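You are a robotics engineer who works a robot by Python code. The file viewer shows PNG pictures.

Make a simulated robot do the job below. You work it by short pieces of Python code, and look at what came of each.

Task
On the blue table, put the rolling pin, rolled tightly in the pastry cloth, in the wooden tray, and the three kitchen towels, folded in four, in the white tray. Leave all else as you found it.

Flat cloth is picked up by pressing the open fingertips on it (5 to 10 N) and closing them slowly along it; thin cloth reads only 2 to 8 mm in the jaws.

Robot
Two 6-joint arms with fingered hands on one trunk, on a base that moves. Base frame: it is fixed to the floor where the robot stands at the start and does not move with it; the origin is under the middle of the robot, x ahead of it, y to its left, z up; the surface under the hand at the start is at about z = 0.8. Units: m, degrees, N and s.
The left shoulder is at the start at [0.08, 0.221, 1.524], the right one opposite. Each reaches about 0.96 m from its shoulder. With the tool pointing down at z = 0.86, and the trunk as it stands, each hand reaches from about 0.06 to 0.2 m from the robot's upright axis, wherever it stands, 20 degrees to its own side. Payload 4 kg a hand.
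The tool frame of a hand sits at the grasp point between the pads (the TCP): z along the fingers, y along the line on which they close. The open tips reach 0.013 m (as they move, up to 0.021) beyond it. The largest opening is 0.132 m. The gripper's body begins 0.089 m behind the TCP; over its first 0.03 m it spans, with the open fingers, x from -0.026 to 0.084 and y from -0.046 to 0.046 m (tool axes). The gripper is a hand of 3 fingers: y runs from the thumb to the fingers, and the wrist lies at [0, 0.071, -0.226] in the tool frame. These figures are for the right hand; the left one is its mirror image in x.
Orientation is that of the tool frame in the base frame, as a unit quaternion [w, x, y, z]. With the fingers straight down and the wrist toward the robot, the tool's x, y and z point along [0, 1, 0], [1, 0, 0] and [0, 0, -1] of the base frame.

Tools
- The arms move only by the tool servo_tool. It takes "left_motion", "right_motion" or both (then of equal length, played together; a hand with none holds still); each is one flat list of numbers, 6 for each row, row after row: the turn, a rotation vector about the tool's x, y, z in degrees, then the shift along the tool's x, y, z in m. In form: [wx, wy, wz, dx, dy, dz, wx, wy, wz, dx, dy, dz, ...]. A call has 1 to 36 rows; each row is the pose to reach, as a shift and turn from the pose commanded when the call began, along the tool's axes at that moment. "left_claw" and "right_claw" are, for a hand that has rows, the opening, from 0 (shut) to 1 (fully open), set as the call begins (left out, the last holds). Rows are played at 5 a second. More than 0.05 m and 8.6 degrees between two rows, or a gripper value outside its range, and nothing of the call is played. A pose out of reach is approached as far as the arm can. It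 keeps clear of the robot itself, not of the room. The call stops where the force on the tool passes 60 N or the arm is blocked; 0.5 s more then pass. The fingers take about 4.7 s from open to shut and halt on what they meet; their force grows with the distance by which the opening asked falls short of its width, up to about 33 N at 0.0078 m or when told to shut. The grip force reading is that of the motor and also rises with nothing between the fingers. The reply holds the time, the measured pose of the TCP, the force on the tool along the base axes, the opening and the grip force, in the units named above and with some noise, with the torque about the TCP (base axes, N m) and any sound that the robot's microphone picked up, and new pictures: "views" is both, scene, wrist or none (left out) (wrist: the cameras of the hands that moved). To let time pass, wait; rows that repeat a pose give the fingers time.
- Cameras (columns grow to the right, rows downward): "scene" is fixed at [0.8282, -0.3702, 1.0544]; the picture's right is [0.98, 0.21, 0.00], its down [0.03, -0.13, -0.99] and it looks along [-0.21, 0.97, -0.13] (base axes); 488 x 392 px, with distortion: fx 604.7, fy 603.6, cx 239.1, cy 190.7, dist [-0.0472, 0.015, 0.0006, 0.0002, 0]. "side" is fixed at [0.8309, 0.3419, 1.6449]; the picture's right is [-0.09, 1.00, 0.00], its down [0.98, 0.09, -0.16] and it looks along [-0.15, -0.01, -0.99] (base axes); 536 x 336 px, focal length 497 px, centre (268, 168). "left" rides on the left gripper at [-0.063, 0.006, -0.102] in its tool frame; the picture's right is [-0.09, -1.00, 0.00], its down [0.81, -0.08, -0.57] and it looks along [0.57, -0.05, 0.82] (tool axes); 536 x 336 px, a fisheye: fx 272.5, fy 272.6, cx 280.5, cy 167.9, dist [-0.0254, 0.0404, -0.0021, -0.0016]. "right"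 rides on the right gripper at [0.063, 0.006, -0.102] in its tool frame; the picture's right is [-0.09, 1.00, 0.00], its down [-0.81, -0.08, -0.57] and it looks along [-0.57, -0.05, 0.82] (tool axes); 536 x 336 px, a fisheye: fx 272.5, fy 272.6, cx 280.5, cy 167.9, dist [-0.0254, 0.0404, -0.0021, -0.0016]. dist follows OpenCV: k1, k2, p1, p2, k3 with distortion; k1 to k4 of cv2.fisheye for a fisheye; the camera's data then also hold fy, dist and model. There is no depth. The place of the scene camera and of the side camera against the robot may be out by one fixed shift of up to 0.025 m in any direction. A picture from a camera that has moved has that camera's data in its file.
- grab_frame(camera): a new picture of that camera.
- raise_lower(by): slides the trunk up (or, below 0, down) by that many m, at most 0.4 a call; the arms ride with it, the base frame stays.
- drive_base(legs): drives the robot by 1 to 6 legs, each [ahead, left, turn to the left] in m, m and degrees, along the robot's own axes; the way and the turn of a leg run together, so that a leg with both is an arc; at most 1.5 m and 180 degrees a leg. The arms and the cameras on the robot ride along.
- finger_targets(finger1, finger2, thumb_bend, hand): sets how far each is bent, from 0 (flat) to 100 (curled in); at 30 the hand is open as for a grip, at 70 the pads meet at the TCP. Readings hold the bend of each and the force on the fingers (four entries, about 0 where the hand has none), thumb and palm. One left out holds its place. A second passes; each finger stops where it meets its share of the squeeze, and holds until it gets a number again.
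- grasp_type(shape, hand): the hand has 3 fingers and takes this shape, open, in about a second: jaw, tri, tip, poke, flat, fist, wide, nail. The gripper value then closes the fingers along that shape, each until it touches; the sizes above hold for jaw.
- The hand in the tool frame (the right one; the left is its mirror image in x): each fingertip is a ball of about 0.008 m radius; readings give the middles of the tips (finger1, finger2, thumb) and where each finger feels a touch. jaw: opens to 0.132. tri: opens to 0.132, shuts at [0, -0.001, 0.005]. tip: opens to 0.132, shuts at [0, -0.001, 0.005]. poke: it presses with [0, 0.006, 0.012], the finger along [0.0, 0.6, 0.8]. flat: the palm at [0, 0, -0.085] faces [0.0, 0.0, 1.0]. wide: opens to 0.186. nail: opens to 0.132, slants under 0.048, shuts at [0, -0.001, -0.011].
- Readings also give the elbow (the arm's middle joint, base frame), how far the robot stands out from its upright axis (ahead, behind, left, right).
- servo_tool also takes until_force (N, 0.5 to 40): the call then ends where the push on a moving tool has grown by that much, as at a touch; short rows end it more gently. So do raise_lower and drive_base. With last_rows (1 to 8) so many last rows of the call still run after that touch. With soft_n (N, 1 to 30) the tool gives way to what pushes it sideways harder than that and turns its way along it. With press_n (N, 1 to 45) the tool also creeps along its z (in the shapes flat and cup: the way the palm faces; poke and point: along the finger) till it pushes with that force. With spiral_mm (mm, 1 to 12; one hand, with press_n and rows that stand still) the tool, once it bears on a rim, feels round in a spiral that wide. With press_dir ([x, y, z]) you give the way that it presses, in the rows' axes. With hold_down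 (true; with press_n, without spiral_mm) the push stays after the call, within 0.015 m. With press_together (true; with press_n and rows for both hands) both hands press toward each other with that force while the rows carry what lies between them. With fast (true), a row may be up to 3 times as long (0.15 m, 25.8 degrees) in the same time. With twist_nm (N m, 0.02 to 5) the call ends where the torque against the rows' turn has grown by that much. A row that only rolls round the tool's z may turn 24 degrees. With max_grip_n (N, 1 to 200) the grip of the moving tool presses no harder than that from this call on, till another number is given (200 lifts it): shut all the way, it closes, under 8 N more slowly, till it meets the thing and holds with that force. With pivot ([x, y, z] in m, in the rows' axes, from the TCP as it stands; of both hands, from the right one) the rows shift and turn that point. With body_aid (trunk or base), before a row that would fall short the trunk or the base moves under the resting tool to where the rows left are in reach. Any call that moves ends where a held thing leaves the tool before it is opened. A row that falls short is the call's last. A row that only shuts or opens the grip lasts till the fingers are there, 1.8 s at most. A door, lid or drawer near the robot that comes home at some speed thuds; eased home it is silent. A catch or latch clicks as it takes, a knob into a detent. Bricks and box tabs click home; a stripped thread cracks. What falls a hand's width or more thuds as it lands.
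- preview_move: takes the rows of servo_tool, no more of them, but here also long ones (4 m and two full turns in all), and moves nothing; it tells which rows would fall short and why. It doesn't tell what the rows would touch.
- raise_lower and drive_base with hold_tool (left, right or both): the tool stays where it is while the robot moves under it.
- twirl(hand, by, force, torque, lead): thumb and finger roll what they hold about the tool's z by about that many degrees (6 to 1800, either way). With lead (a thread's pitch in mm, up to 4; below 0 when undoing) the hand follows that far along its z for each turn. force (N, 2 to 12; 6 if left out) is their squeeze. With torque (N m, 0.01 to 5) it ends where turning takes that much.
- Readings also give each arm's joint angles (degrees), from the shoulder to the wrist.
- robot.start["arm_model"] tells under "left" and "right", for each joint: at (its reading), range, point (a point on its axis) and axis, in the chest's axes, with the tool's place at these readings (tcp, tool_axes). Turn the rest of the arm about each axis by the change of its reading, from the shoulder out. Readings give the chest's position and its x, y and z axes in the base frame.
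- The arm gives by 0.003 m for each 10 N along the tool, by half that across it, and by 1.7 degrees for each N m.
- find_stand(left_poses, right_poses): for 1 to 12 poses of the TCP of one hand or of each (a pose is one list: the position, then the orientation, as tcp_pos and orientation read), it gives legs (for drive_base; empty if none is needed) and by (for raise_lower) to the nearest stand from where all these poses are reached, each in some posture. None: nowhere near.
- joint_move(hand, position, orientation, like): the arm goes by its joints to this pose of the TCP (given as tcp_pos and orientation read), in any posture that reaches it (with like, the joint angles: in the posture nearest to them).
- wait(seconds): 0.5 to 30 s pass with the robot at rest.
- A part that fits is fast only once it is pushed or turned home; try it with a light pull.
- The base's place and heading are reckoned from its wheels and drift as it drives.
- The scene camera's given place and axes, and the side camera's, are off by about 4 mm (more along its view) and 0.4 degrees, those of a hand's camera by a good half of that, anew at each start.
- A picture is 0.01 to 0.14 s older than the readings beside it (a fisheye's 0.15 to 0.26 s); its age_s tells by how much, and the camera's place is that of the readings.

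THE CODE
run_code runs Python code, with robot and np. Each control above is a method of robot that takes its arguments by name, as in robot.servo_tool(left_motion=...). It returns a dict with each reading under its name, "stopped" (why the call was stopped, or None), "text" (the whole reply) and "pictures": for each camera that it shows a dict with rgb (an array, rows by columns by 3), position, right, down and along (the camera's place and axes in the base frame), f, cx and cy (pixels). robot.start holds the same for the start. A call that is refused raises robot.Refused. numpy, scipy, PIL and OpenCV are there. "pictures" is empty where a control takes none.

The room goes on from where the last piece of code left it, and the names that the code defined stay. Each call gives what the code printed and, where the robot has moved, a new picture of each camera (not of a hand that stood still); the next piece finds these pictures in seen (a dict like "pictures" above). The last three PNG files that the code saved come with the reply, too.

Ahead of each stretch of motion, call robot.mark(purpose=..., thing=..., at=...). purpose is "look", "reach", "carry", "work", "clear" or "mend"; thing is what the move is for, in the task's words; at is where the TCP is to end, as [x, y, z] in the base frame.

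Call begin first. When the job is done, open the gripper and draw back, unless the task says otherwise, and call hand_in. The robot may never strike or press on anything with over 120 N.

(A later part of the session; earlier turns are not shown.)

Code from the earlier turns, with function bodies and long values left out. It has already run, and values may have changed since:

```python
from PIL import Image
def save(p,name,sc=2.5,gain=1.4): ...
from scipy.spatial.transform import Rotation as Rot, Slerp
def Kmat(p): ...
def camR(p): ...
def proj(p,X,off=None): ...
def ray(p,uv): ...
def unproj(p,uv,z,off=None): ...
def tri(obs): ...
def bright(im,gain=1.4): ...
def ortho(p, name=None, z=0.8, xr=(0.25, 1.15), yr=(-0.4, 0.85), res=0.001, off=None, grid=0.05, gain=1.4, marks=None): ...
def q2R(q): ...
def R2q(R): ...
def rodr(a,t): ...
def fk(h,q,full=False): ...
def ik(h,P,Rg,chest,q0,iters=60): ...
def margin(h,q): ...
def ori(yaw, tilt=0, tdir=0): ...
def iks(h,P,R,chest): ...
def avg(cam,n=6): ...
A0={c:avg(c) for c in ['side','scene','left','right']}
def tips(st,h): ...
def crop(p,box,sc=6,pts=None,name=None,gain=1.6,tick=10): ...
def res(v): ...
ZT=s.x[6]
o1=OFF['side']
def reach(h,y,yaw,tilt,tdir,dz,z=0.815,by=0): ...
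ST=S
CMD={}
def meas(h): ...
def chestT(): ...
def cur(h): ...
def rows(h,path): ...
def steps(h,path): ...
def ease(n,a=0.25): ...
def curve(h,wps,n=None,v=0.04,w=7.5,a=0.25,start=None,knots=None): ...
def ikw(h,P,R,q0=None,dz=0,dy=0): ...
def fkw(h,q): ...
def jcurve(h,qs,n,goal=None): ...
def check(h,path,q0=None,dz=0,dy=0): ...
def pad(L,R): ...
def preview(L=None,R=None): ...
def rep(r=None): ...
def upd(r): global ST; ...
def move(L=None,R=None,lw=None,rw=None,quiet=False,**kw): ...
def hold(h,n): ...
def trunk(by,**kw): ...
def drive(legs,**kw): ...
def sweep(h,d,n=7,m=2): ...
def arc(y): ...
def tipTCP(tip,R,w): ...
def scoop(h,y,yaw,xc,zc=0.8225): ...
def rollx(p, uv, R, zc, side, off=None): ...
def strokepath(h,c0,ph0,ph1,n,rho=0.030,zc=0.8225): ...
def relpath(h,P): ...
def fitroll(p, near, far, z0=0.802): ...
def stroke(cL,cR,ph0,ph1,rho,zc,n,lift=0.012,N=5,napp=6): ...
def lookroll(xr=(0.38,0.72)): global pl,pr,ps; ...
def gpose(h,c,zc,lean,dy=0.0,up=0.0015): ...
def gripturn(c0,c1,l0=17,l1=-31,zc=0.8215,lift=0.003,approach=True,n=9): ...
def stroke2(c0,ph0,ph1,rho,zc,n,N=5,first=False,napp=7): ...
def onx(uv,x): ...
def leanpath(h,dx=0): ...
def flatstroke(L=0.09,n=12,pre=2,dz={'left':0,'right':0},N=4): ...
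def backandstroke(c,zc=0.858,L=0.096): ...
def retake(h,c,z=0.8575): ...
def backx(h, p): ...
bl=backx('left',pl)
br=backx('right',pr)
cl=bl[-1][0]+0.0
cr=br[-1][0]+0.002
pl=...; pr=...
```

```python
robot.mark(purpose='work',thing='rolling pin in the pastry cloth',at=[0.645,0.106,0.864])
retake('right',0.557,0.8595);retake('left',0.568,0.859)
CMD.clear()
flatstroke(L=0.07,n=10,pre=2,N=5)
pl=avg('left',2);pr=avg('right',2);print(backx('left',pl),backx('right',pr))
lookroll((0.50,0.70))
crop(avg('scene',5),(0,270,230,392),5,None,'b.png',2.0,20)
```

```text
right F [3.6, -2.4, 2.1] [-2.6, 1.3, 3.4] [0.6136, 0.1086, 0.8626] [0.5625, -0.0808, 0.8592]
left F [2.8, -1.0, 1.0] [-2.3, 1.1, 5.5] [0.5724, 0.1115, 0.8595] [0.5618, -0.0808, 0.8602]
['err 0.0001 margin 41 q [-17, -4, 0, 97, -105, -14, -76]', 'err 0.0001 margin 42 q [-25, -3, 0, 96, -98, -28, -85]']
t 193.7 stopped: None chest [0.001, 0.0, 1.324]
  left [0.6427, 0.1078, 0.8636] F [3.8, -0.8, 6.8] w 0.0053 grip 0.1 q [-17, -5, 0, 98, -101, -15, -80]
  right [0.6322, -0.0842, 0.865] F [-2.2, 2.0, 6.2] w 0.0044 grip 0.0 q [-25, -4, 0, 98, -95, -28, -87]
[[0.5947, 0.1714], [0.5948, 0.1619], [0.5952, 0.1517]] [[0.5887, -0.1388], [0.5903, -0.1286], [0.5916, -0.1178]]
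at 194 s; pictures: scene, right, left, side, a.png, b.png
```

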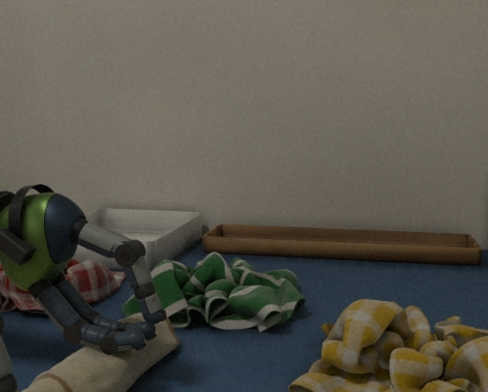

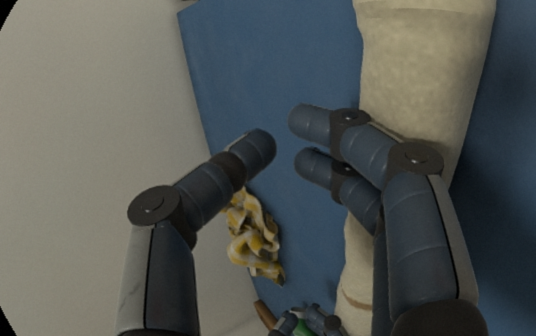

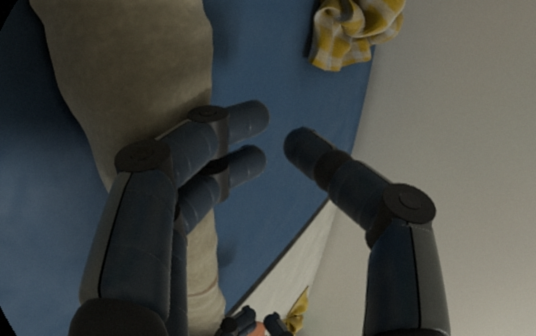

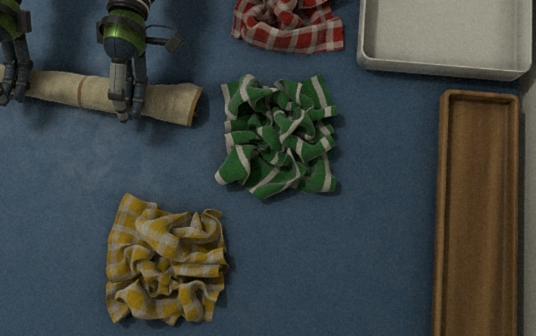

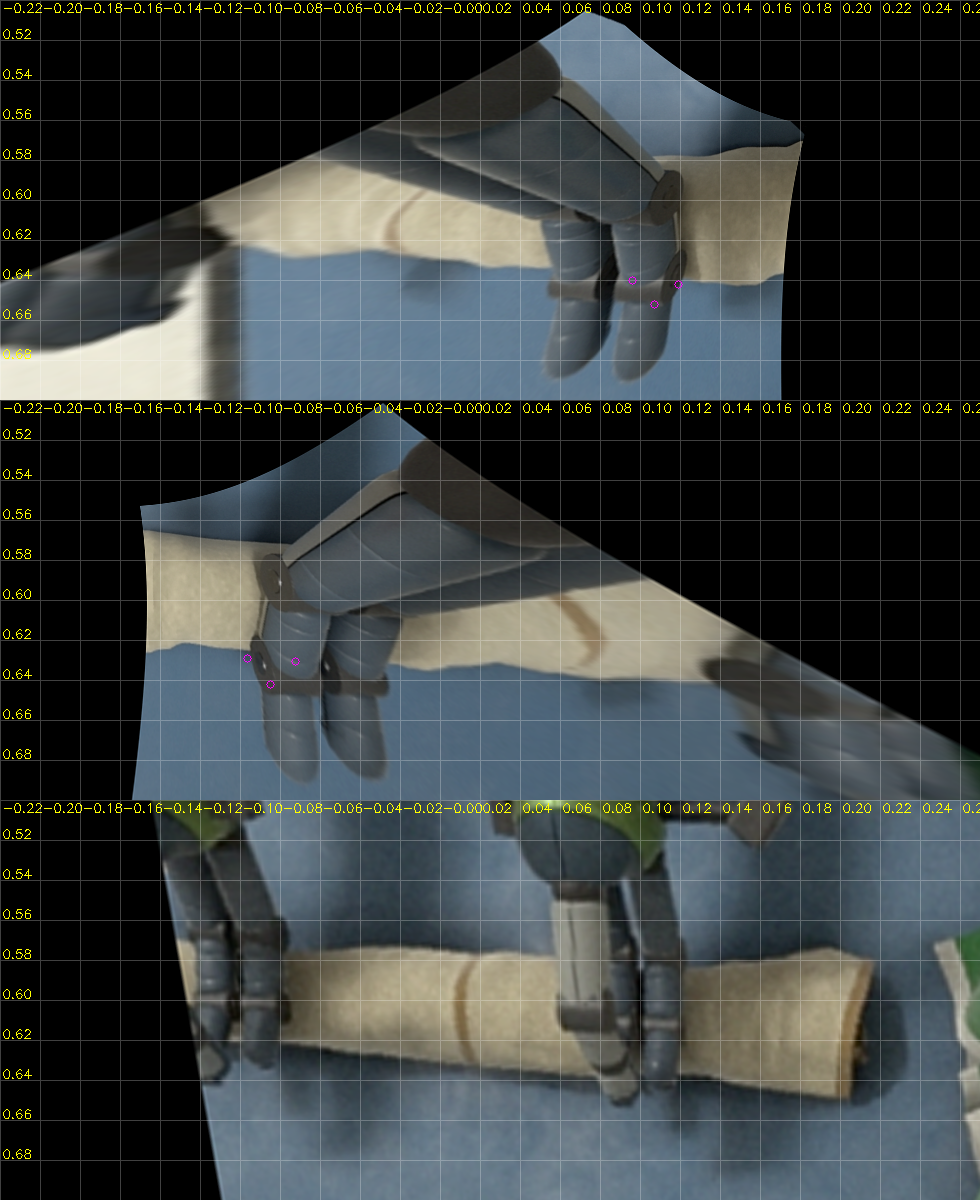

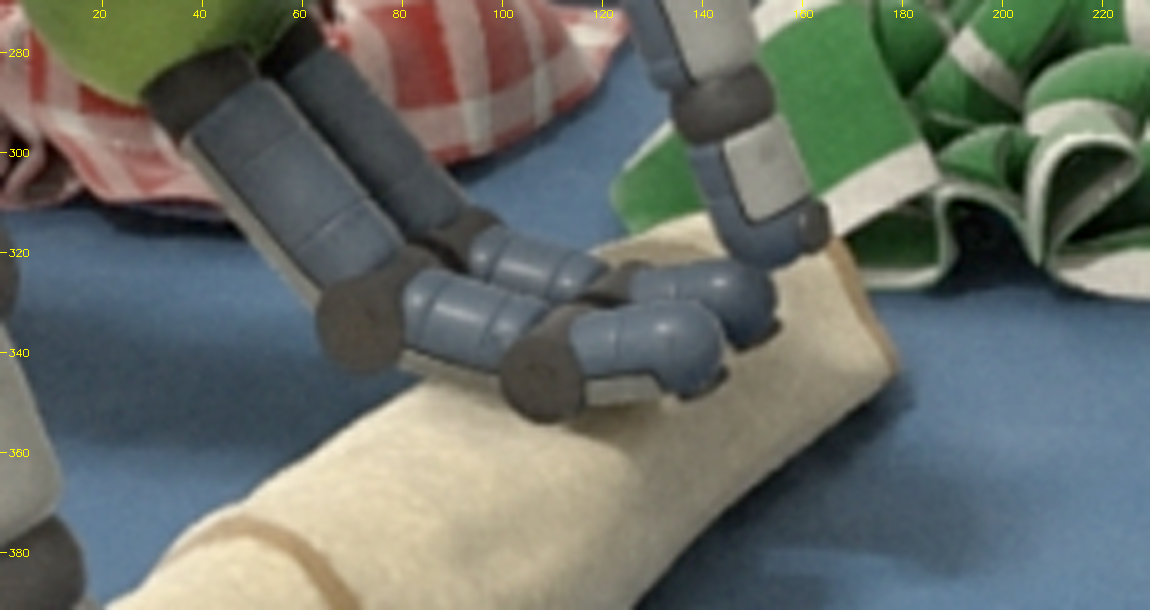

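```python
CMD.clear()
RR=ori(177,15,-93); G=np.array([0.602,0.018,0.8225])
robot.mark(purpose='reach',thing='rolling pin in the pastry cloth',at=G.tolist())
p,R=cur('left')
PL=curve('left',[(p+[0,0,0.02],R)],n=2,a=0)
PL+=curve('left',[([0.625,0.075,0.90],ori(177,28,-20)),(G+[0,0.008,0.055],RR),(G,RR)],n=16,start=PL[-1])
print(steps('left',PL),check('left',PL)); print(preview(PL))
move(PL,None,lw=0.074)
pl=avg('left',3);save(pl,'b.png',2,1.6)
```

```text
(np.float64(0.021576647771533106), np.float64(5.223157038858676)) err 0.0001 margin 9 q [-17, 16, 0, 91, 2, -65, -161]
every row is in reach
left fingertips at the last pose, as now bent (base frame): [[0.59, 0.029, 0.812], [0.589, 0.006, 0.819], [0.612, 0.016, 0.817]]
t 198.5 stopped: None chest [0.002, 0.0, 1.324]
  left [0.6014, 0.0176, 0.8202] F [-0.3, 0.2, 0.5] w 0.0749 grip 0.1 q [-18, 15, 0, 92, 2, -65, -160]
  right [0.6326, -0.0847, 0.8636] F [-2.1, 0.9, 3.3] w 0.0032 grip 0.0 q [-25, -4, 0, 98, -96, -28, -87]
at 199 s; pictures: scene, left, side, b.png
```

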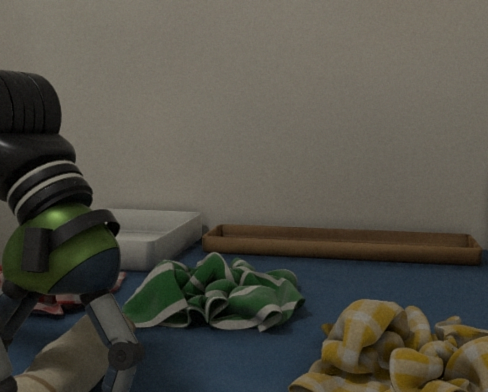

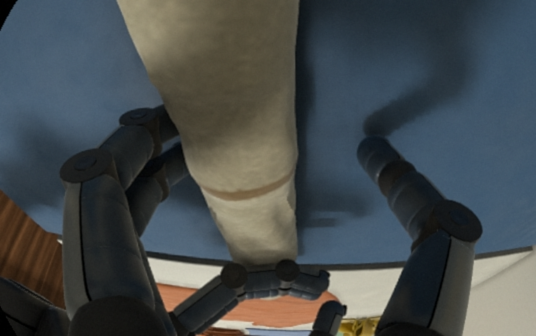

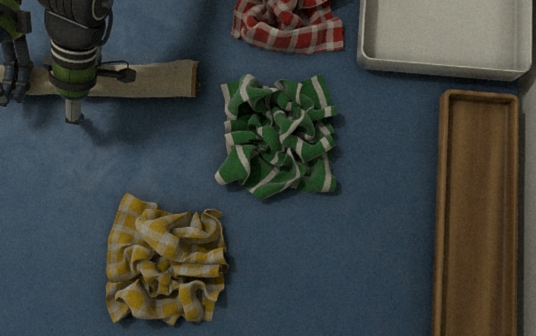

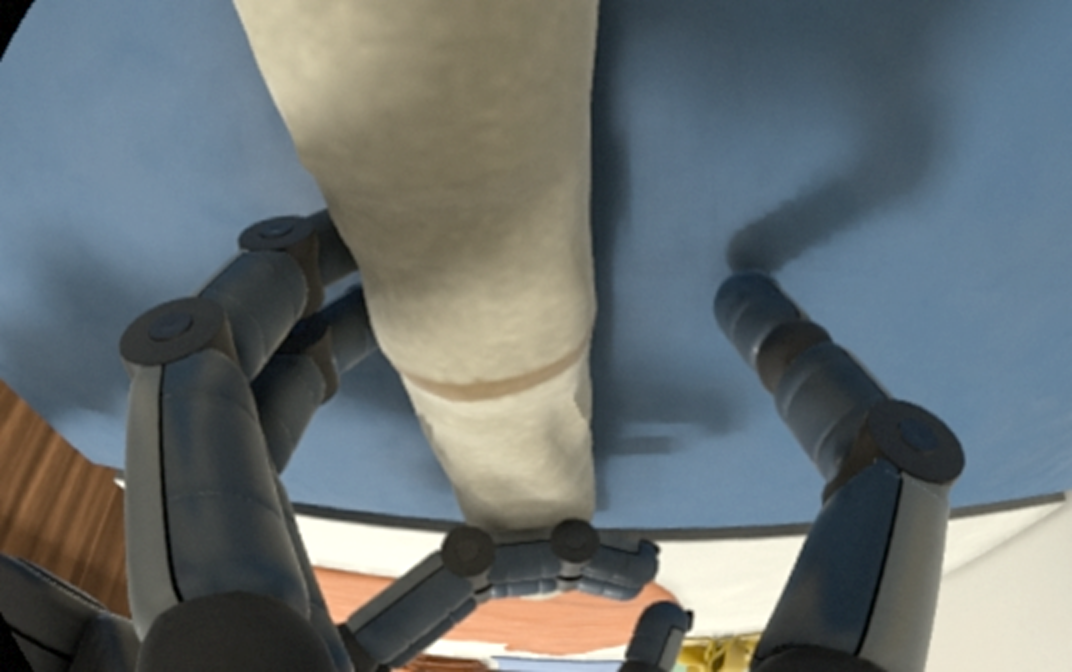

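```python
pr=avg('right',3);ps=avg('side',6)
a=ortho(pl,None,z=ZT+.021,xr=(0.52,0.66),yr=(-0.22,0.27),res=0.0005,grid=0.02,gain=1.5,marks=tips(ST,'left'))
b=ortho(pr,None,z=ZT+.021,xr=(0.52,0.66),yr=(-0.22,0.27),res=0.0005,grid=0.02,gain=1.3)
c=ortho(ps,None,z=ZT+.021,xr=(0.52,0.66),yr=(-0.22,0.27),res=0.0005,grid=0.02,off=o1)
Image.fromarray(np.r_[a,b,c]).save('a.png'); print(tips(ST,'left'),ST['left_finger forces'])
```

```text
[[0.55699261 0.03017029 0.81247849]
 [0.55580398 0.00708202 0.81775568]
 [0.64811085 0.01460646 0.81719585]] [0.1, 0.0, 0.0, 0.0, 0.1, 0.0]
at 199 s; pictures: a.png
```

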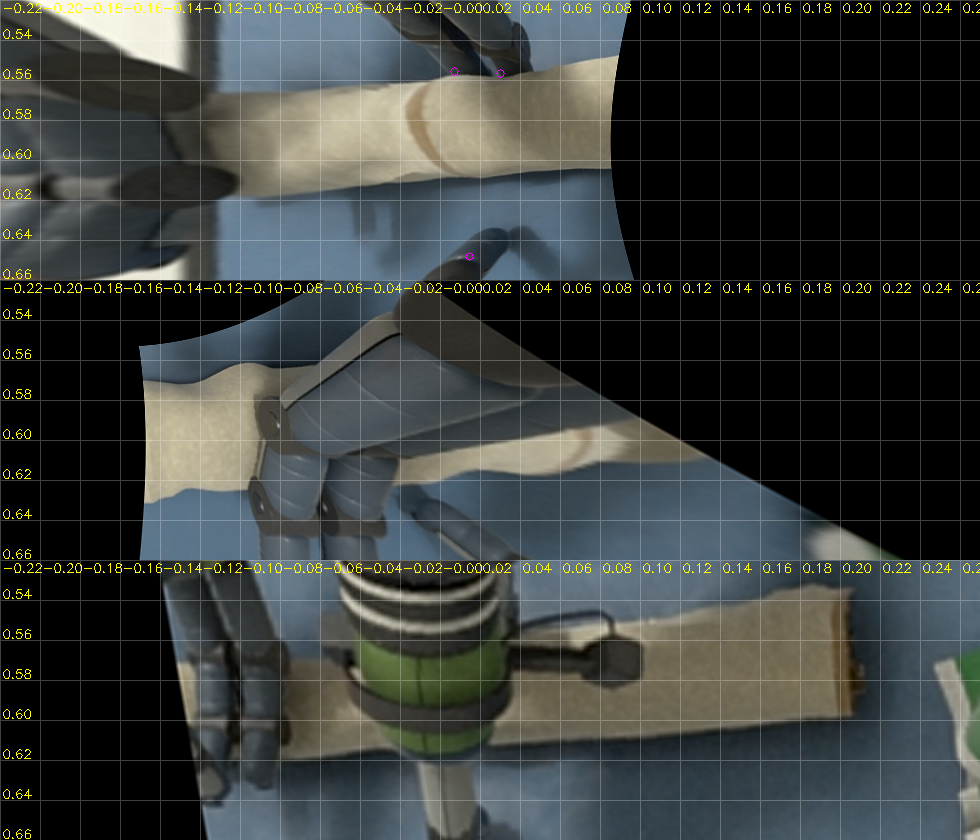

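```python
CMD.clear()
RR=ori(185.5,15,-84.5); G=np.array([0.583,0.017,0.8208])
PL=curve('left',[(G,RR)],n=5,a=0); PL+=[PL[-1]]*5
r=move(PL,None,lw=0,max_grip_n=30); print(tips(ST,'left').round(4),r['left_finger forces'],r['left_bend'])
robot.mark(purpose='carry',thing='rolling pin in the pastry cloth',at=[0.779,0.683,0.83])
p,R=cur('right')
PR=curve('right',[(p+[0,0,0.025],R)],n=2,a=0); PR+=curve('right',[([0.6,-0.13,0.95],ori(177,30,0))],n=8,start=PR[-1])
PL=hold('left',5)+curve('left',[(G+[0,0,0.03],RR)],n=5)
r=move(PL,PR); print(tips(ST,'left').round(4),r['left_finger forces'],r['left_bend'],r['left_wrist_torque'])
pl=avg('left',3);pr=avg('right',3);save(pl,'b.png',2,1.6);save(pr,'c.png',2,1.4)
crop(avg('scene',5),(0,230,230,392),5,None,'a.png',2.0,20)
```

```text
t 201.0 stopped: None chest [0.002, 0.0, 1.324]
  left [0.5831, 0.0173, 0.8211] F [1.5, 0.5, 0.3] w 0.0357 grip 29.9 q [-20, 12, 0, 97, -6, -67, -149]
  right [0.6324, -0.0847, 0.8639] F [-2.9, 1.2, 4.9] w 0.0044 grip 0.0 q [-25, -4, 0, 98, -96, -28, -87]
[[0.5575 0.0251 0.8121]
 [0.5586 0.0021 0.8184]
 [0.6118 0.0189 0.817 ]] [0.0, 0.0, 0.1, 0.1, 0.5, 0.0] [60.0, 59.0, 58.0]
t 203.7 stopped: None chest [0.003, -0.0, 1.324]
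  left [0.5832, 0.0178, 0.8515] F [1.1, -0.3, -2.4] w 0.0359 grip 29.9 q [-20, 13, 0, 100, -6, -72, -150]
  right [0.5996, -0.1298, 0.9494] F [-0.2, 0.5, 0.4] w 0.0044 grip 0.0 q [-15, 2, 0, 122, -19, -56, -162]
[[0.5564 0.0252 0.8427]
 [0.5587 0.0026 0.8488]
 [0.6101 0.019  0.8491]] [0.1, 0.1, 0.0, 0.0, 0.5, 0.1] [59.0, 59.0, 58.0] [0.06, 0.14, -0.06]
at 204 s; pictures: scene, right, left, side, b.png, c.png, a.png
```

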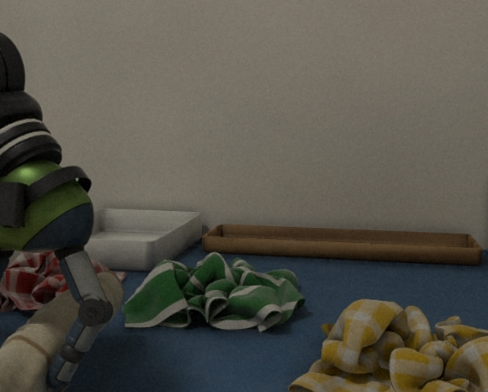

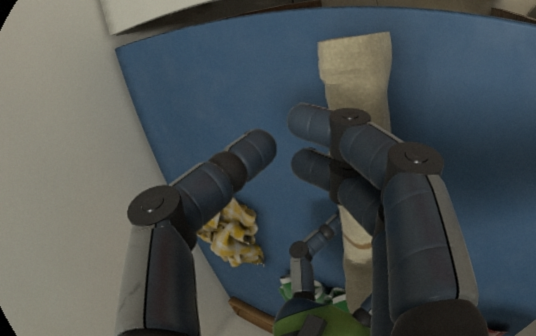

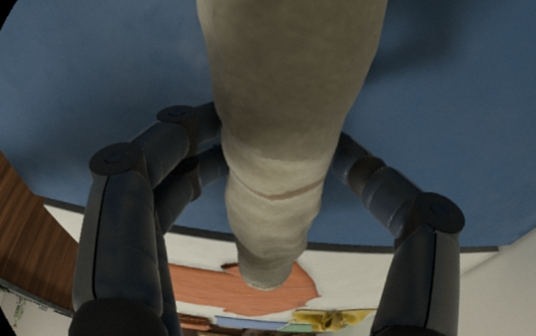

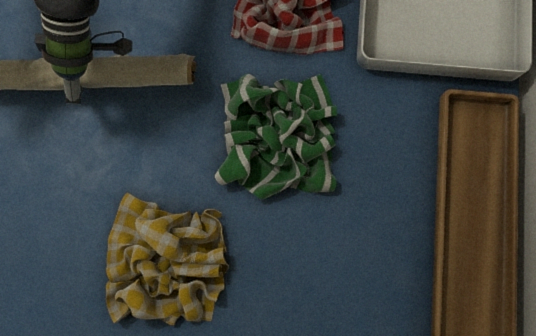

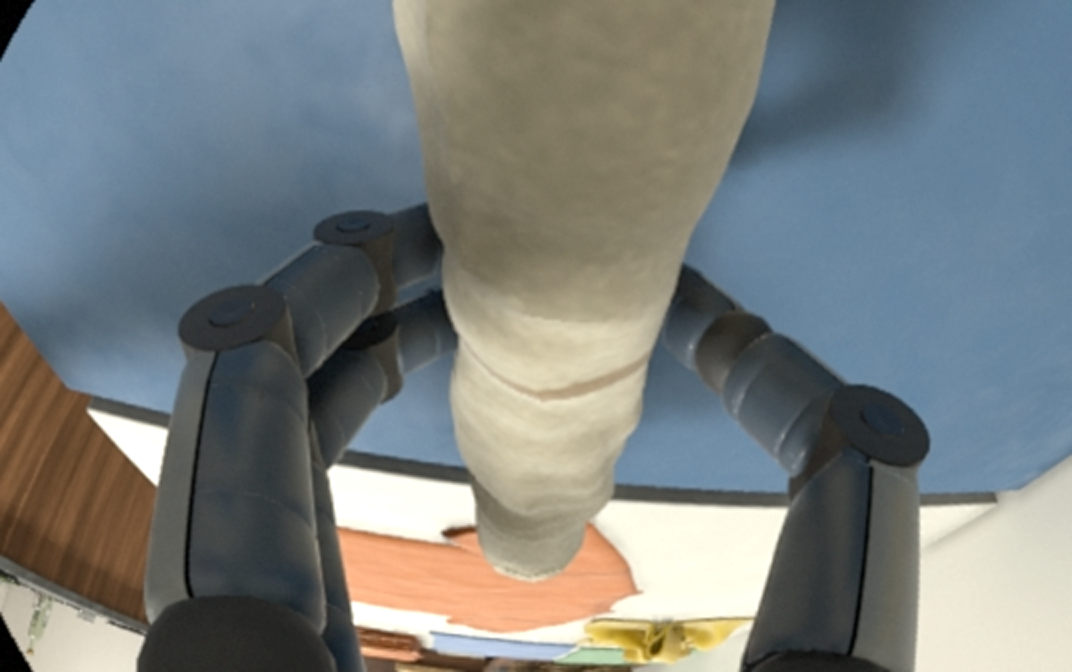

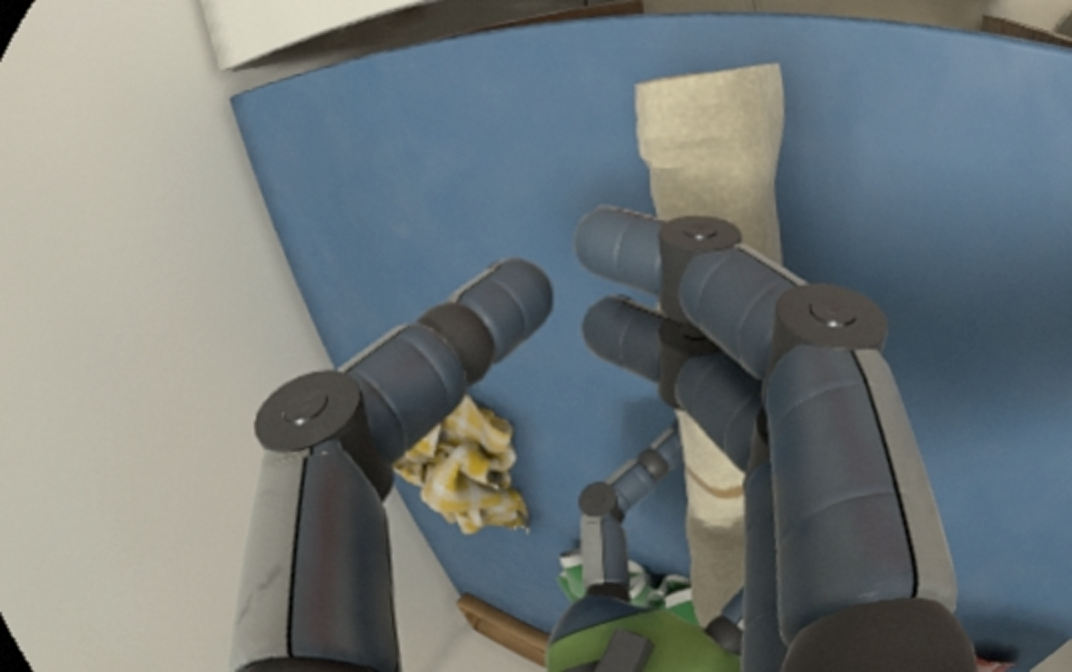

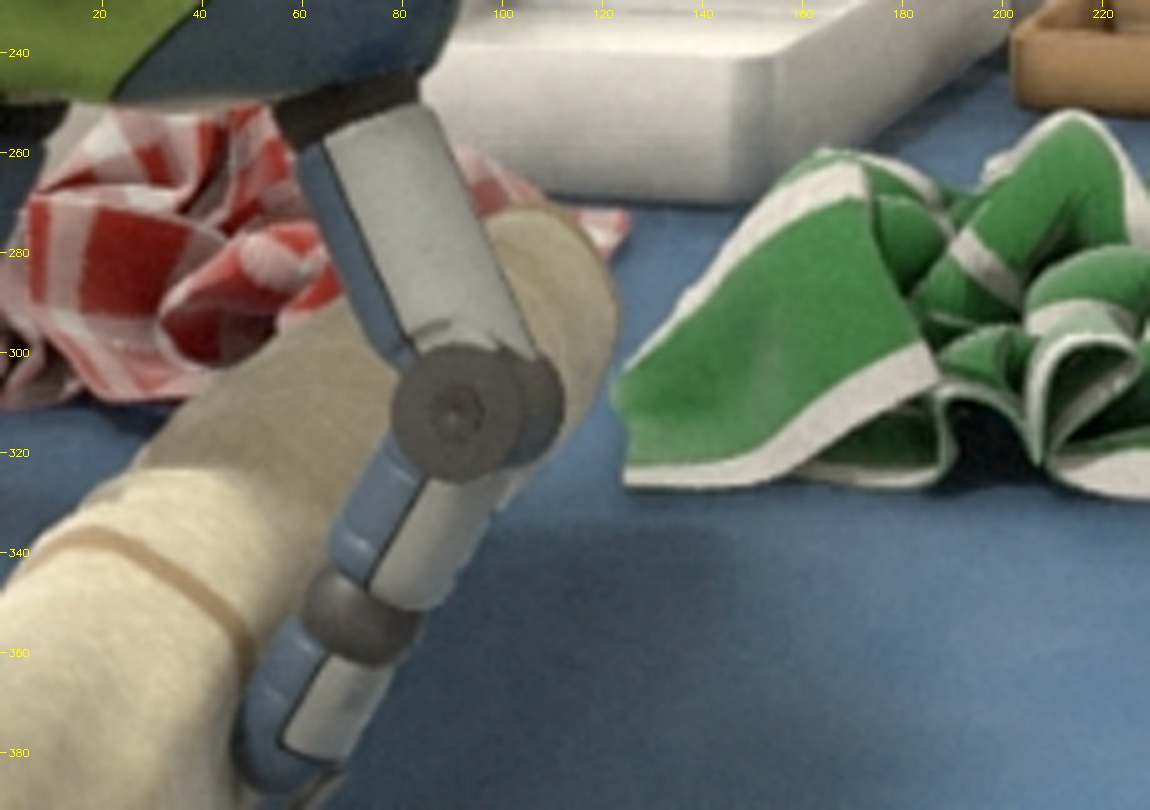

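```python
print(unproj(pr,[(355,37)],0.855),unproj(avg('side'),[(196,70)],0.855,o1))
CMD.clear()
RT=ori(-90,15,0); BY=0.28; TT=np.array([0.779,0.683,0.83])
print(ikw('left',TT,RT,[5,40,0,50,-40,-65,-90],dy=BY))
p0,R0=cur('left'); sl=Slerp([0,1],Rot.from_matrix([R0,RT]))
PL=curve('left',[([0.588,0.03,0.915],sl(0.05).as_matrix()),([0.66,0.19,0.945],sl(0.5).as_matrix()),([0.775,TT[1]-BY,0.93],RT)],n=22)
print(steps('left',PL),check('left',PL))
qmid=np.array([-8,20,0,95,-20,-95,-20.])
print(fkw('right',qmid)[0].round(3),fkw('right',qmid)[1][:,2].round(2))
PR=jcurve('right',[qmid],22); print(steps('right',PR),np.array([p for p,R in PR[::3]]).round(3))
print(preview(PL,PR))
```

```text
[[ 0.59251288 -0.1645161   0.855     ]] [[0.56210379 0.20878605 0.855     ]]
(array([  9.95719794,  51.12018047,   0.        ,  33.24517373,
       -40.22587674, -67.86862712, -84.33738271]), np.float64(5.1667303237432416e-05))
(np.float64(0.029868802820879798), np.float64(5.311283094948122)) err 0.0001 margin 22 q [10, 49, 0, 54, -37, -83, -97]
[ 0.722 -0.18   0.922] [ 0.84  0.05 -0.54]
(np.float64(0.014323159450557793), np.float64(7.801377250638662)) [[ 0.6   -0.128  0.947]
 [ 0.606 -0.11   0.932]
 [ 0.62  -0.094  0.924]
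 [ 0.641 -0.089  0.924]
 [ 0.668 -0.096  0.926]
 [ 0.694 -0.118  0.927]
 [ 0.715 -0.154  0.925]
 [ 0.722 -0.18   0.922]]
every row is in reach
left fingertips at the last pose, as now bent (base frame): [[0.764, 0.377, 0.92], [0.787, 0.377, 0.926], [0.775, 0.43, 0.926]]
right fingertips at the last pose, as now bent (base frame): [[0.727, -0.164, 0.923], [0.734, -0.185, 0.933], [0.72, -0.186, 0.911]]
at 204 s; pictures: scene, side
```

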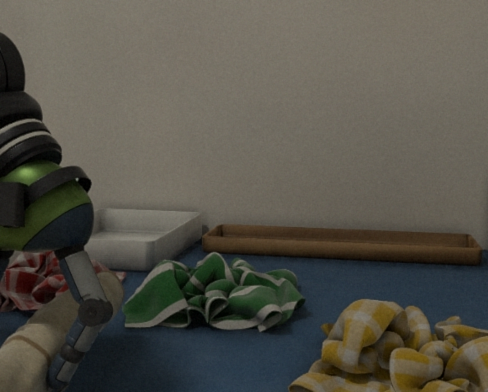

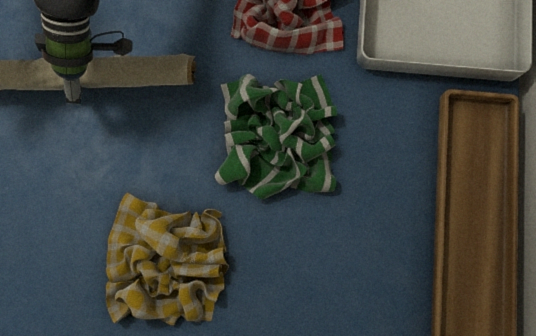

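```python
P={c:avg(c,4) for c in ['side','scene','left','right']}
save(P['side'],'side.png',2,1.3); save(P['scene'],'scene.png',2,1.3); save(P['right'],'right.png',2,1.3)
```

```text
at 204 s; pictures: side.png, scene.png, right.png
```

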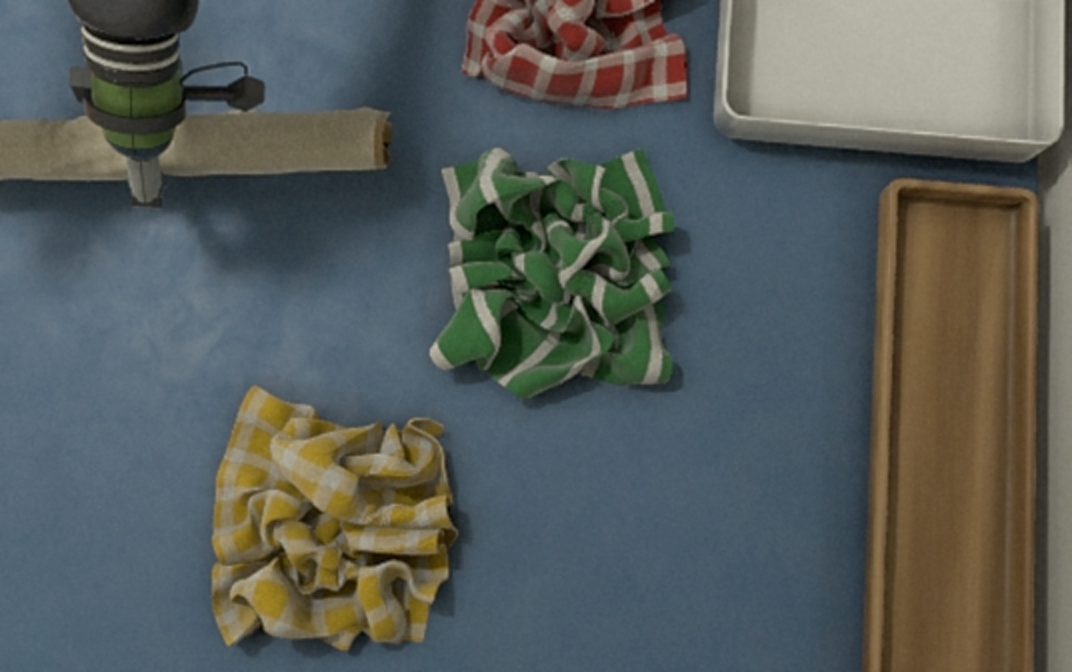

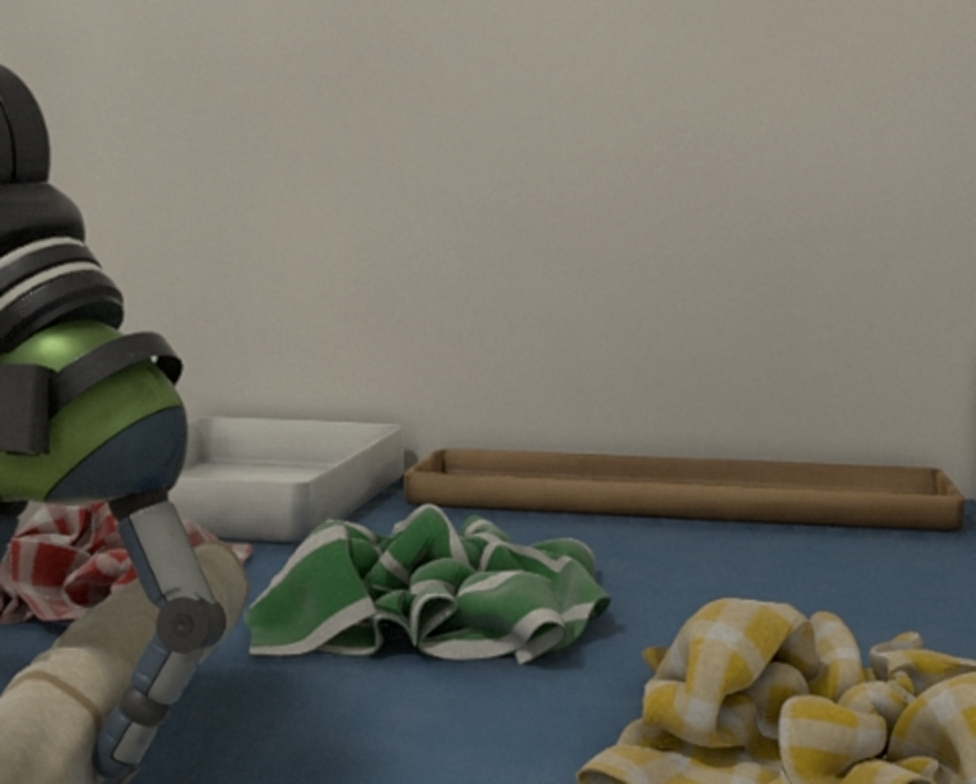

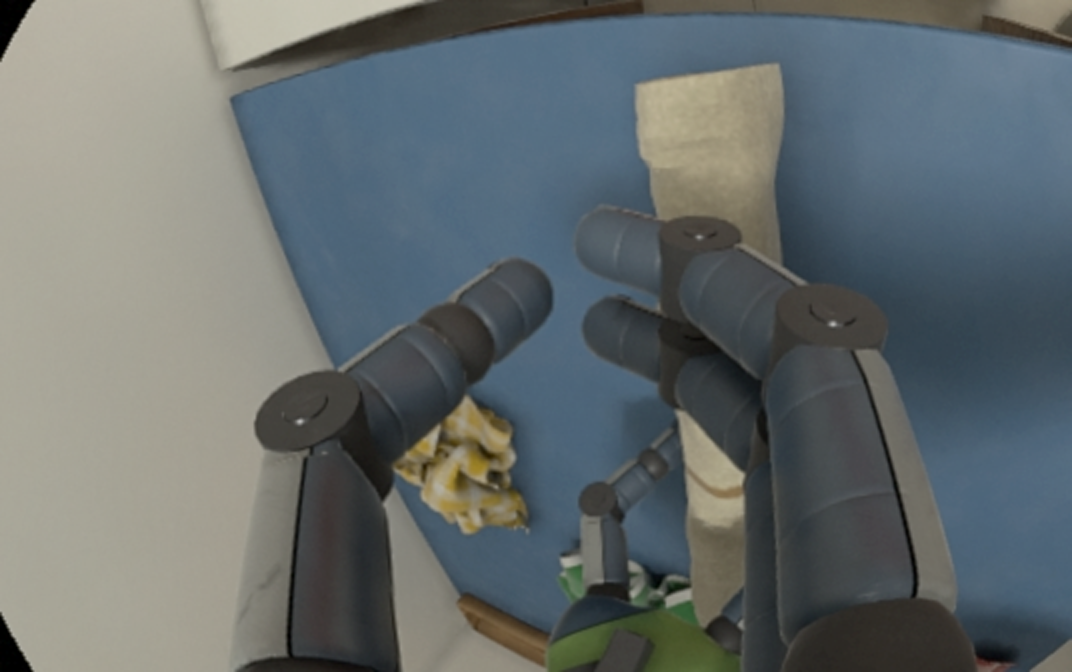

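```python
for h in ('left','right'):
    print(h,[(j['range']) for j in robot.start['arm_model'][h]['joints']] if 'joints' in robot.start['arm_model'][h] else robot.start['arm_model'][h])
for q in ([-8,20,0,95,-20,-95,-20],[-8,20,0,105,-20,-95,-20],[-8,12,0,112,-15,-95,-20],[-5,10,0,115,-10,-90,-20]):
    p,R=fkw('right',q); print(q,p.round(3),R[:,2].round(2),R[:,1].round(2))
print([tuple(np.round(p,3)) for p,R in PL[::3]])
print([tuple(np.round(p,3)) for p,R in PR[::3]])
```

```text
left {'at': [0.0, 36.94, 0.0, 54.22, 0.04, -102.41, -0.09], 'range': [[-107.0, 107.0], [-66.0, 124.0], [0.0, 0.0], [2.0, 147.0], [-164.0, 164.0], [-115.0, 115.0], [-172.0, 172.0]], 'point': [[0.0742, 0.2193, 0.1042], [0.0746, 0.2194, 0.0006], [0.1425, 0.2195, -0.0891], [0.3313, 0.2196, -0.2754], [0.4416, 0.2197, -0.3108], [0.6741, 0.2196, -0.3052], [0.6607, 0.2197, -0.3739]], 'axis': [[-0.0035, -0.0009, 1.0], [-0.0001, -1.0, -0.0009], [0.0, 0.0, 0.0], [-0.0001, -1.0, -0.0009], [-0.9997, 0.0001, -0.0237], [-0.0001, -1.0, -0.0002], [0.1917, -0.0002, 0.9815]], 'slides': [False, False, False, False, False, False, False], 'tcp': [0.7214, 0.2195, -0.5369], 'tool_axes': [[0.0016, 1.0, -0.0001], [0.8751, -0.0014, 0.484], [0.484, -0.0009, -0.8751]]}
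right {'at': [-30.4, 46.89, 0.0, 34.76, 21.1, -115.81, 33.78], 'range': [[-107.0, 107.0], [-66.0, 124.0], [0.0, 0.0], [2.0, 147.0], [-164.0, 164.0], [-115.0, 115.0], [-172.0, 172.0]], 'point': [[0.0742, -0.2224, 0.1038], [0.0746, -0.2223, 0.0002], [0.1457, -0.1806, -0.0764], [0.3339, -0.0704, -0.2273], [0.4227, -0.0184, -0.2804], [0.6213, 0.0981, -0.3134], [0.5767, 0.0981, -0.3673]], 'axis': [[0.0035, 0.0009, -1.0], [0.506, -0.8625, 0.001], [0.0, 0.0, 0.0], [0.506, -0.8625, 0.001], [0.8539, 0.5007, -0.1418], [0.4282, -0.8308, -0.3554], [-0.6381, 0.0005, -0.77]], 'slides': [False, False, False, False, False, False, False], 'tcp': [0.552, 0.0982, -0.5394], 'tool_axes': [[-0.0001, 1.0, 0.0007], [1.0, 0.0001, 0.0061], [0.0061, 0.0007, -1.0]]}
[-8, 20, 0, 95, -20, -95, -20] [ 0.722 -0.18   0.922] [ 0.84  0.05 -0.54] [0.44 0.51 0.74]
[-8, 20, 0, 105, -20, -95, -20] [ 0.726 -0.179  1.006] [ 0.92  0.06 -0.38] [0.31 0.49 0.82]
[-8, 12, 0, 112, -15, -95, -20] [ 0.677 -0.167  0.976] [ 0.91  0.13 -0.4 ] [0.31 0.45 0.84]
[-5, 10, 0, 115, -10, -90, -20] [ 0.677 -0.177  0.995] [ 0.94  0.17 -0.3 ] [0.22 0.39 0.89]
[(np.float64(0.583), np.float64(0.018), np.float64(0.86)), (np.float64(0.587), np.float64(0.028), np.float64(0.912)), (np.float64(0.607), np.float64(0.075), np.float64(0.933)), (np.float64(0.643), np.float64(0.153), np.float64(0.944)), (np.float64(0.678), np.float64(0.227), np.float64(0.945)), (np.float64(0.717), np.float64(0.3), np.float64(0.942)), (np.float64(0.756), np.float64(0.37), np.float64(0.935)), (np.float64(0.775), np.float64(0.403), np.float64(0.93))]
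[(np.float64(0.6), np.float64(-0.128), np.float64(0.947)), (np.float64(0.606), np.float64(-0.11), np.float64(0.932)), (np.float64(0.62), np.float64(-0.094), np.float64(0.924)), (np.float64(0.641), np.float64(-0.089), np.float64(0.924)), (np.float64(0.668), np.float64(-0.096), np.float64(0.926)), (np.float64(0.694), np.float64(-0.118), np.float64(0.927)), (np.float64(0.715), np.float64(-0.154), np.float64(0.925)), (np.float64(0.722), np.float64(-0.18), np.float64(0.922))]
at 204 s; pictures: none, as the robot has not moved
```

```python
def segd(a,b,c,d,n=12):
    s=np.linspace(0,1,n)[:,None]; A=a+(b-a)*s; u=d-c; t=np.clip(((A-c)@u)/(u@u+1e-12),0,1)[:,None]
    return np.linalg.norm(A-(c+t*u),axis=1).min()
def handcaps(h,p,R,w=0.04):
    sx=1 if h=='right' else -1
    T=lambda x,y,z:p+R@np.array([sx*x,y,z])
    k=w/2+0.03
    return [(T(0,w/2+0.008,0.004),T(0,k,-0.045),0.02),(T(0,-w/2-0.008,0.004),T(0,-k,-0.045),0.012),
            (T(0,k,-0.045),T(0,0.035,-0.1),0.024),(T(0,-k,-0.045),T(0,-0.035,-0.1),0.014),
            (T(0,0,-0.11),T(0,0,-0.2),0.043),(T(0,0,-0.11),T(0.068,0.006,-0.108),0.02),(T(0,0,-0.2),T(0,0.071,-0.226),0.048)]
def rollseg(p,R):
    ax=RR.T@np.array([np.cos(np.radians(95.5)),np.sin(np.radians(95.5)),0]); a=R@ax
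    return p+a*0.19,p-a*0.183
for qs in ([[-8,20,0,105,-20,-95,-20]],[[-12,8,0,125,-19,-62,-135],[-8,16,0,110,-18,-92,-20]],[[-14,10,0,126,-19,-60,-145],[-8,16,0,110,-18,-92,-20]]):
    PR2=jcurve('right',qs,24)
    PL2=PL+[PL[-1]]*2
    d=[min(segd(*rollseg(*l),a,b)-r-0.028 for a,b,r in handcaps('right',*r_,0.005)) for l,r_ in zip(PL2,PR2)]
    print(np.round(d,3), steps('right',PR2), PR2[-1][0].round(3))
```

```text
[ 0.033  0.017 -0.003 -0.018 -0.018 -0.006  0.016  0.044  0.076  0.111
  0.146  0.182  0.218  0.256  0.297  0.338  0.379  0.419  0.453  0.474
  0.48   0.485  0.486  0.487] (np.float64(0.013624735005385505), np.float64(7.149267453926306)) [ 0.726 -0.179  1.006]
[0.039 0.037 0.036 0.038 0.045 0.051 0.063 0.084 0.112 0.146 0.183 0.219
 0.257 0.295 0.334 0.373 0.411 0.446 0.474 0.486 0.488 0.487 0.485 0.485] (np.float64(0.02150266521889483), np.float64(7.589502450673605)) [ 0.708 -0.173  1.013]
[0.047 0.061 0.083 0.086 0.082 0.083 0.09  0.104 0.127 0.156 0.189 0.223
 0.259 0.295 0.333 0.371 0.408 0.443 0.47  0.484 0.486 0.486 0.485 0.485] (np.float64(0.04262810340674814), np.float64(7.592520113731303)) [ 0.708 -0.173  1.013]
at 204 s; pictures: none, as the robot has not moved
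```

```python
PR2=jcurve('right',[[-13,9,0,125.5,-19,-61,-139],[-8,16,0,110,-18,-92,-20]],23)
PL2=PL+[PL[-1]]
print(np.round([min(segd(*rollseg(*l),a,b)-r-0.028 for a,b,r in handcaps('right',*r_,0.005)) for l,r_ in zip(PL2,PR2)],3), steps('right',PR2))
robot.mark(purpose='carry',thing='rolling pin rolled in the pastry cloth',at=[0.779,0.683,0.83])
r=move(PL2,PR2)
if not r['stopped']:
    r=drive([[0,0.28,0]])
```

```text
[0.043 0.047 0.056 0.064 0.066 0.068 0.079 0.095 0.121 0.152 0.187 0.223
 0.261 0.299 0.338 0.377 0.415 0.451 0.478 0.483 0.485 0.486 0.485] (np.float64(0.0307201732636581), np.float64(7.971671634291345))
t 209.7 stopped: None chest [0.005, 0.001, 1.324]
  left [0.774, 0.403, 0.9283] F [0.8, -2.4, -3.1] w 0.0359 grip 30.2 q [10, 47, 0, 58, -37, -84, -97]
  right [0.7079, -0.173, 1.0125] F [-2.7, 2.1, 1.4] w 0.0044 grip 0.0 q [-8, 15, 0, 111, -18, -93, -20]
t 219.9 stopped: None chest [0.005, 0.291, 1.324]
  left [0.7742, 0.6935, 0.9284] F [1.0, -1.9, -2.9] w 0.0359 grip 30.0 q [10, 47, 0, 58, -37, -84, -97]
  right [0.7088, 0.1176, 1.0135] F [-2.2, 2.1, 0.9] w 0.0044 grip 0.1 q [-8, 16, 0, 112, -18, -93, -20]
[-0.0039, 0.2883, 0.2]
at 220 s; pictures: scene, right, left, side
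```

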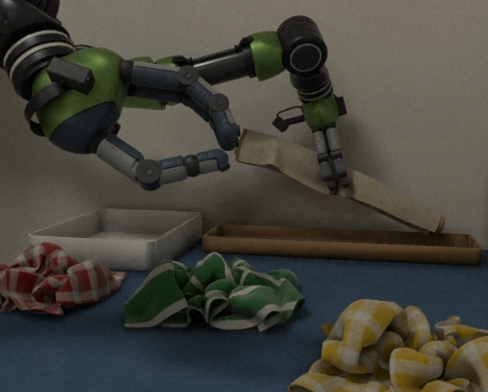

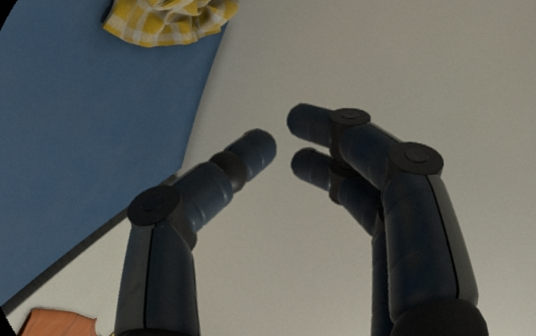

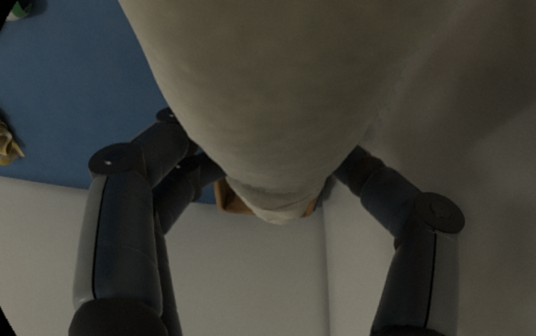

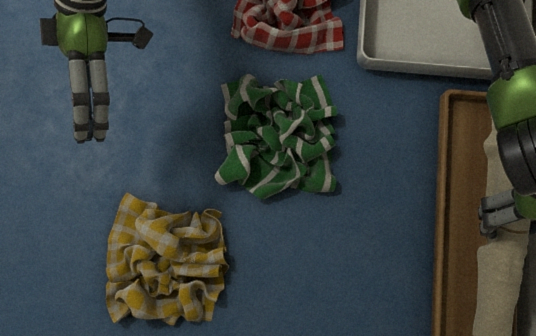

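```python
P={c:avg(c,5) for c in ['side','scene','left']}
crop(P['scene'],(190,90,488,290),4,name='a.png',gain=1.8,tick=20)
crop(P['side'],(400,60,536,336),4,name='b.png',gain=1.6,tick=20)
print(A0.keys())
crop(A0['scene'],(190,90,488,290),4,name='c.png',gain=1.8,tick=20)
print(ST['text'])
```

```text
dict_keys(['side', 'scene', 'left', 'right'])
time: 219.9
left_tcp_pos: [0.7742, 0.6935, 0.9284]
left_orientation: [-0.001, 0.992, 0.001, 0.13]
left_contact_force: [1.0, -1.9, -2.9]
left_wrist_torque: [0.25, 0.27, 0.07]
left_width: 0.0359
left_finger_force: 30.0
left_shape: jaw
left_bend: [59.0, 59.0, 58.0]
left_finger forces: [0.1, 0.3, 0.0, 0.0, 0.5, 0.0]
left_fingertips: [[-0.0118, 0.026, 0.006], [0.0118, 0.0258, 0.0059], [0.0007, -0.0269, 0.0026]]
left_touch: [-, -, [0.0005, -0.0175, 0.0025]]
left_joint angles: [9.9, 47.3, 0.0, 57.7, -37.2, -84.0, -97.4]
left_elbow: [0.377, 0.562, 1.098]
right_tcp_pos: [0.7088, 0.1176, 1.0135]
right_orientation: [0.48, 0.392, 0.712, 0.329]
right_contact_force: [-2.2, 2.1, 0.9]
right_wrist_torque: [-0.19, -0.05, -0.27]
right_width: 0.0044
right_finger_force: 0.1
right_shape: jaw
right_bend: [68.0, 68.0, 69.0]
right_finger forces: [0.0, 0.1, 0.0, 0.0, 0.1, 0.1]
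right_fingertips: [[0.0124, 0.0103, 0.0046], [-0.0121, 0.0115, 0.005], [-0.0002, -0.0123, 0.0037]]
right_joint angles: [-8.0, 15.5, 0.0, 111.5, -18.2, -92.9, -20.0]
right_elbow: [0.216, 0.087, 0.973]
trunk travel left (down, up): [-0.576, 0.264]
robot x, y, heading: [-0.0039, 0.2883, 0.2]
stands out: [0.8, 0.29, 0.47, 0.3]
chest position: [0.0054, 0.2909, 1.3238]
chest axes: [[1.0, 0.0014, -0.0037], [-0.0014, 1.0, -0.0014], [0.0037, 0.0014, 1.0]]
at 220 s; pictures: a.png, b.png, c.png
```

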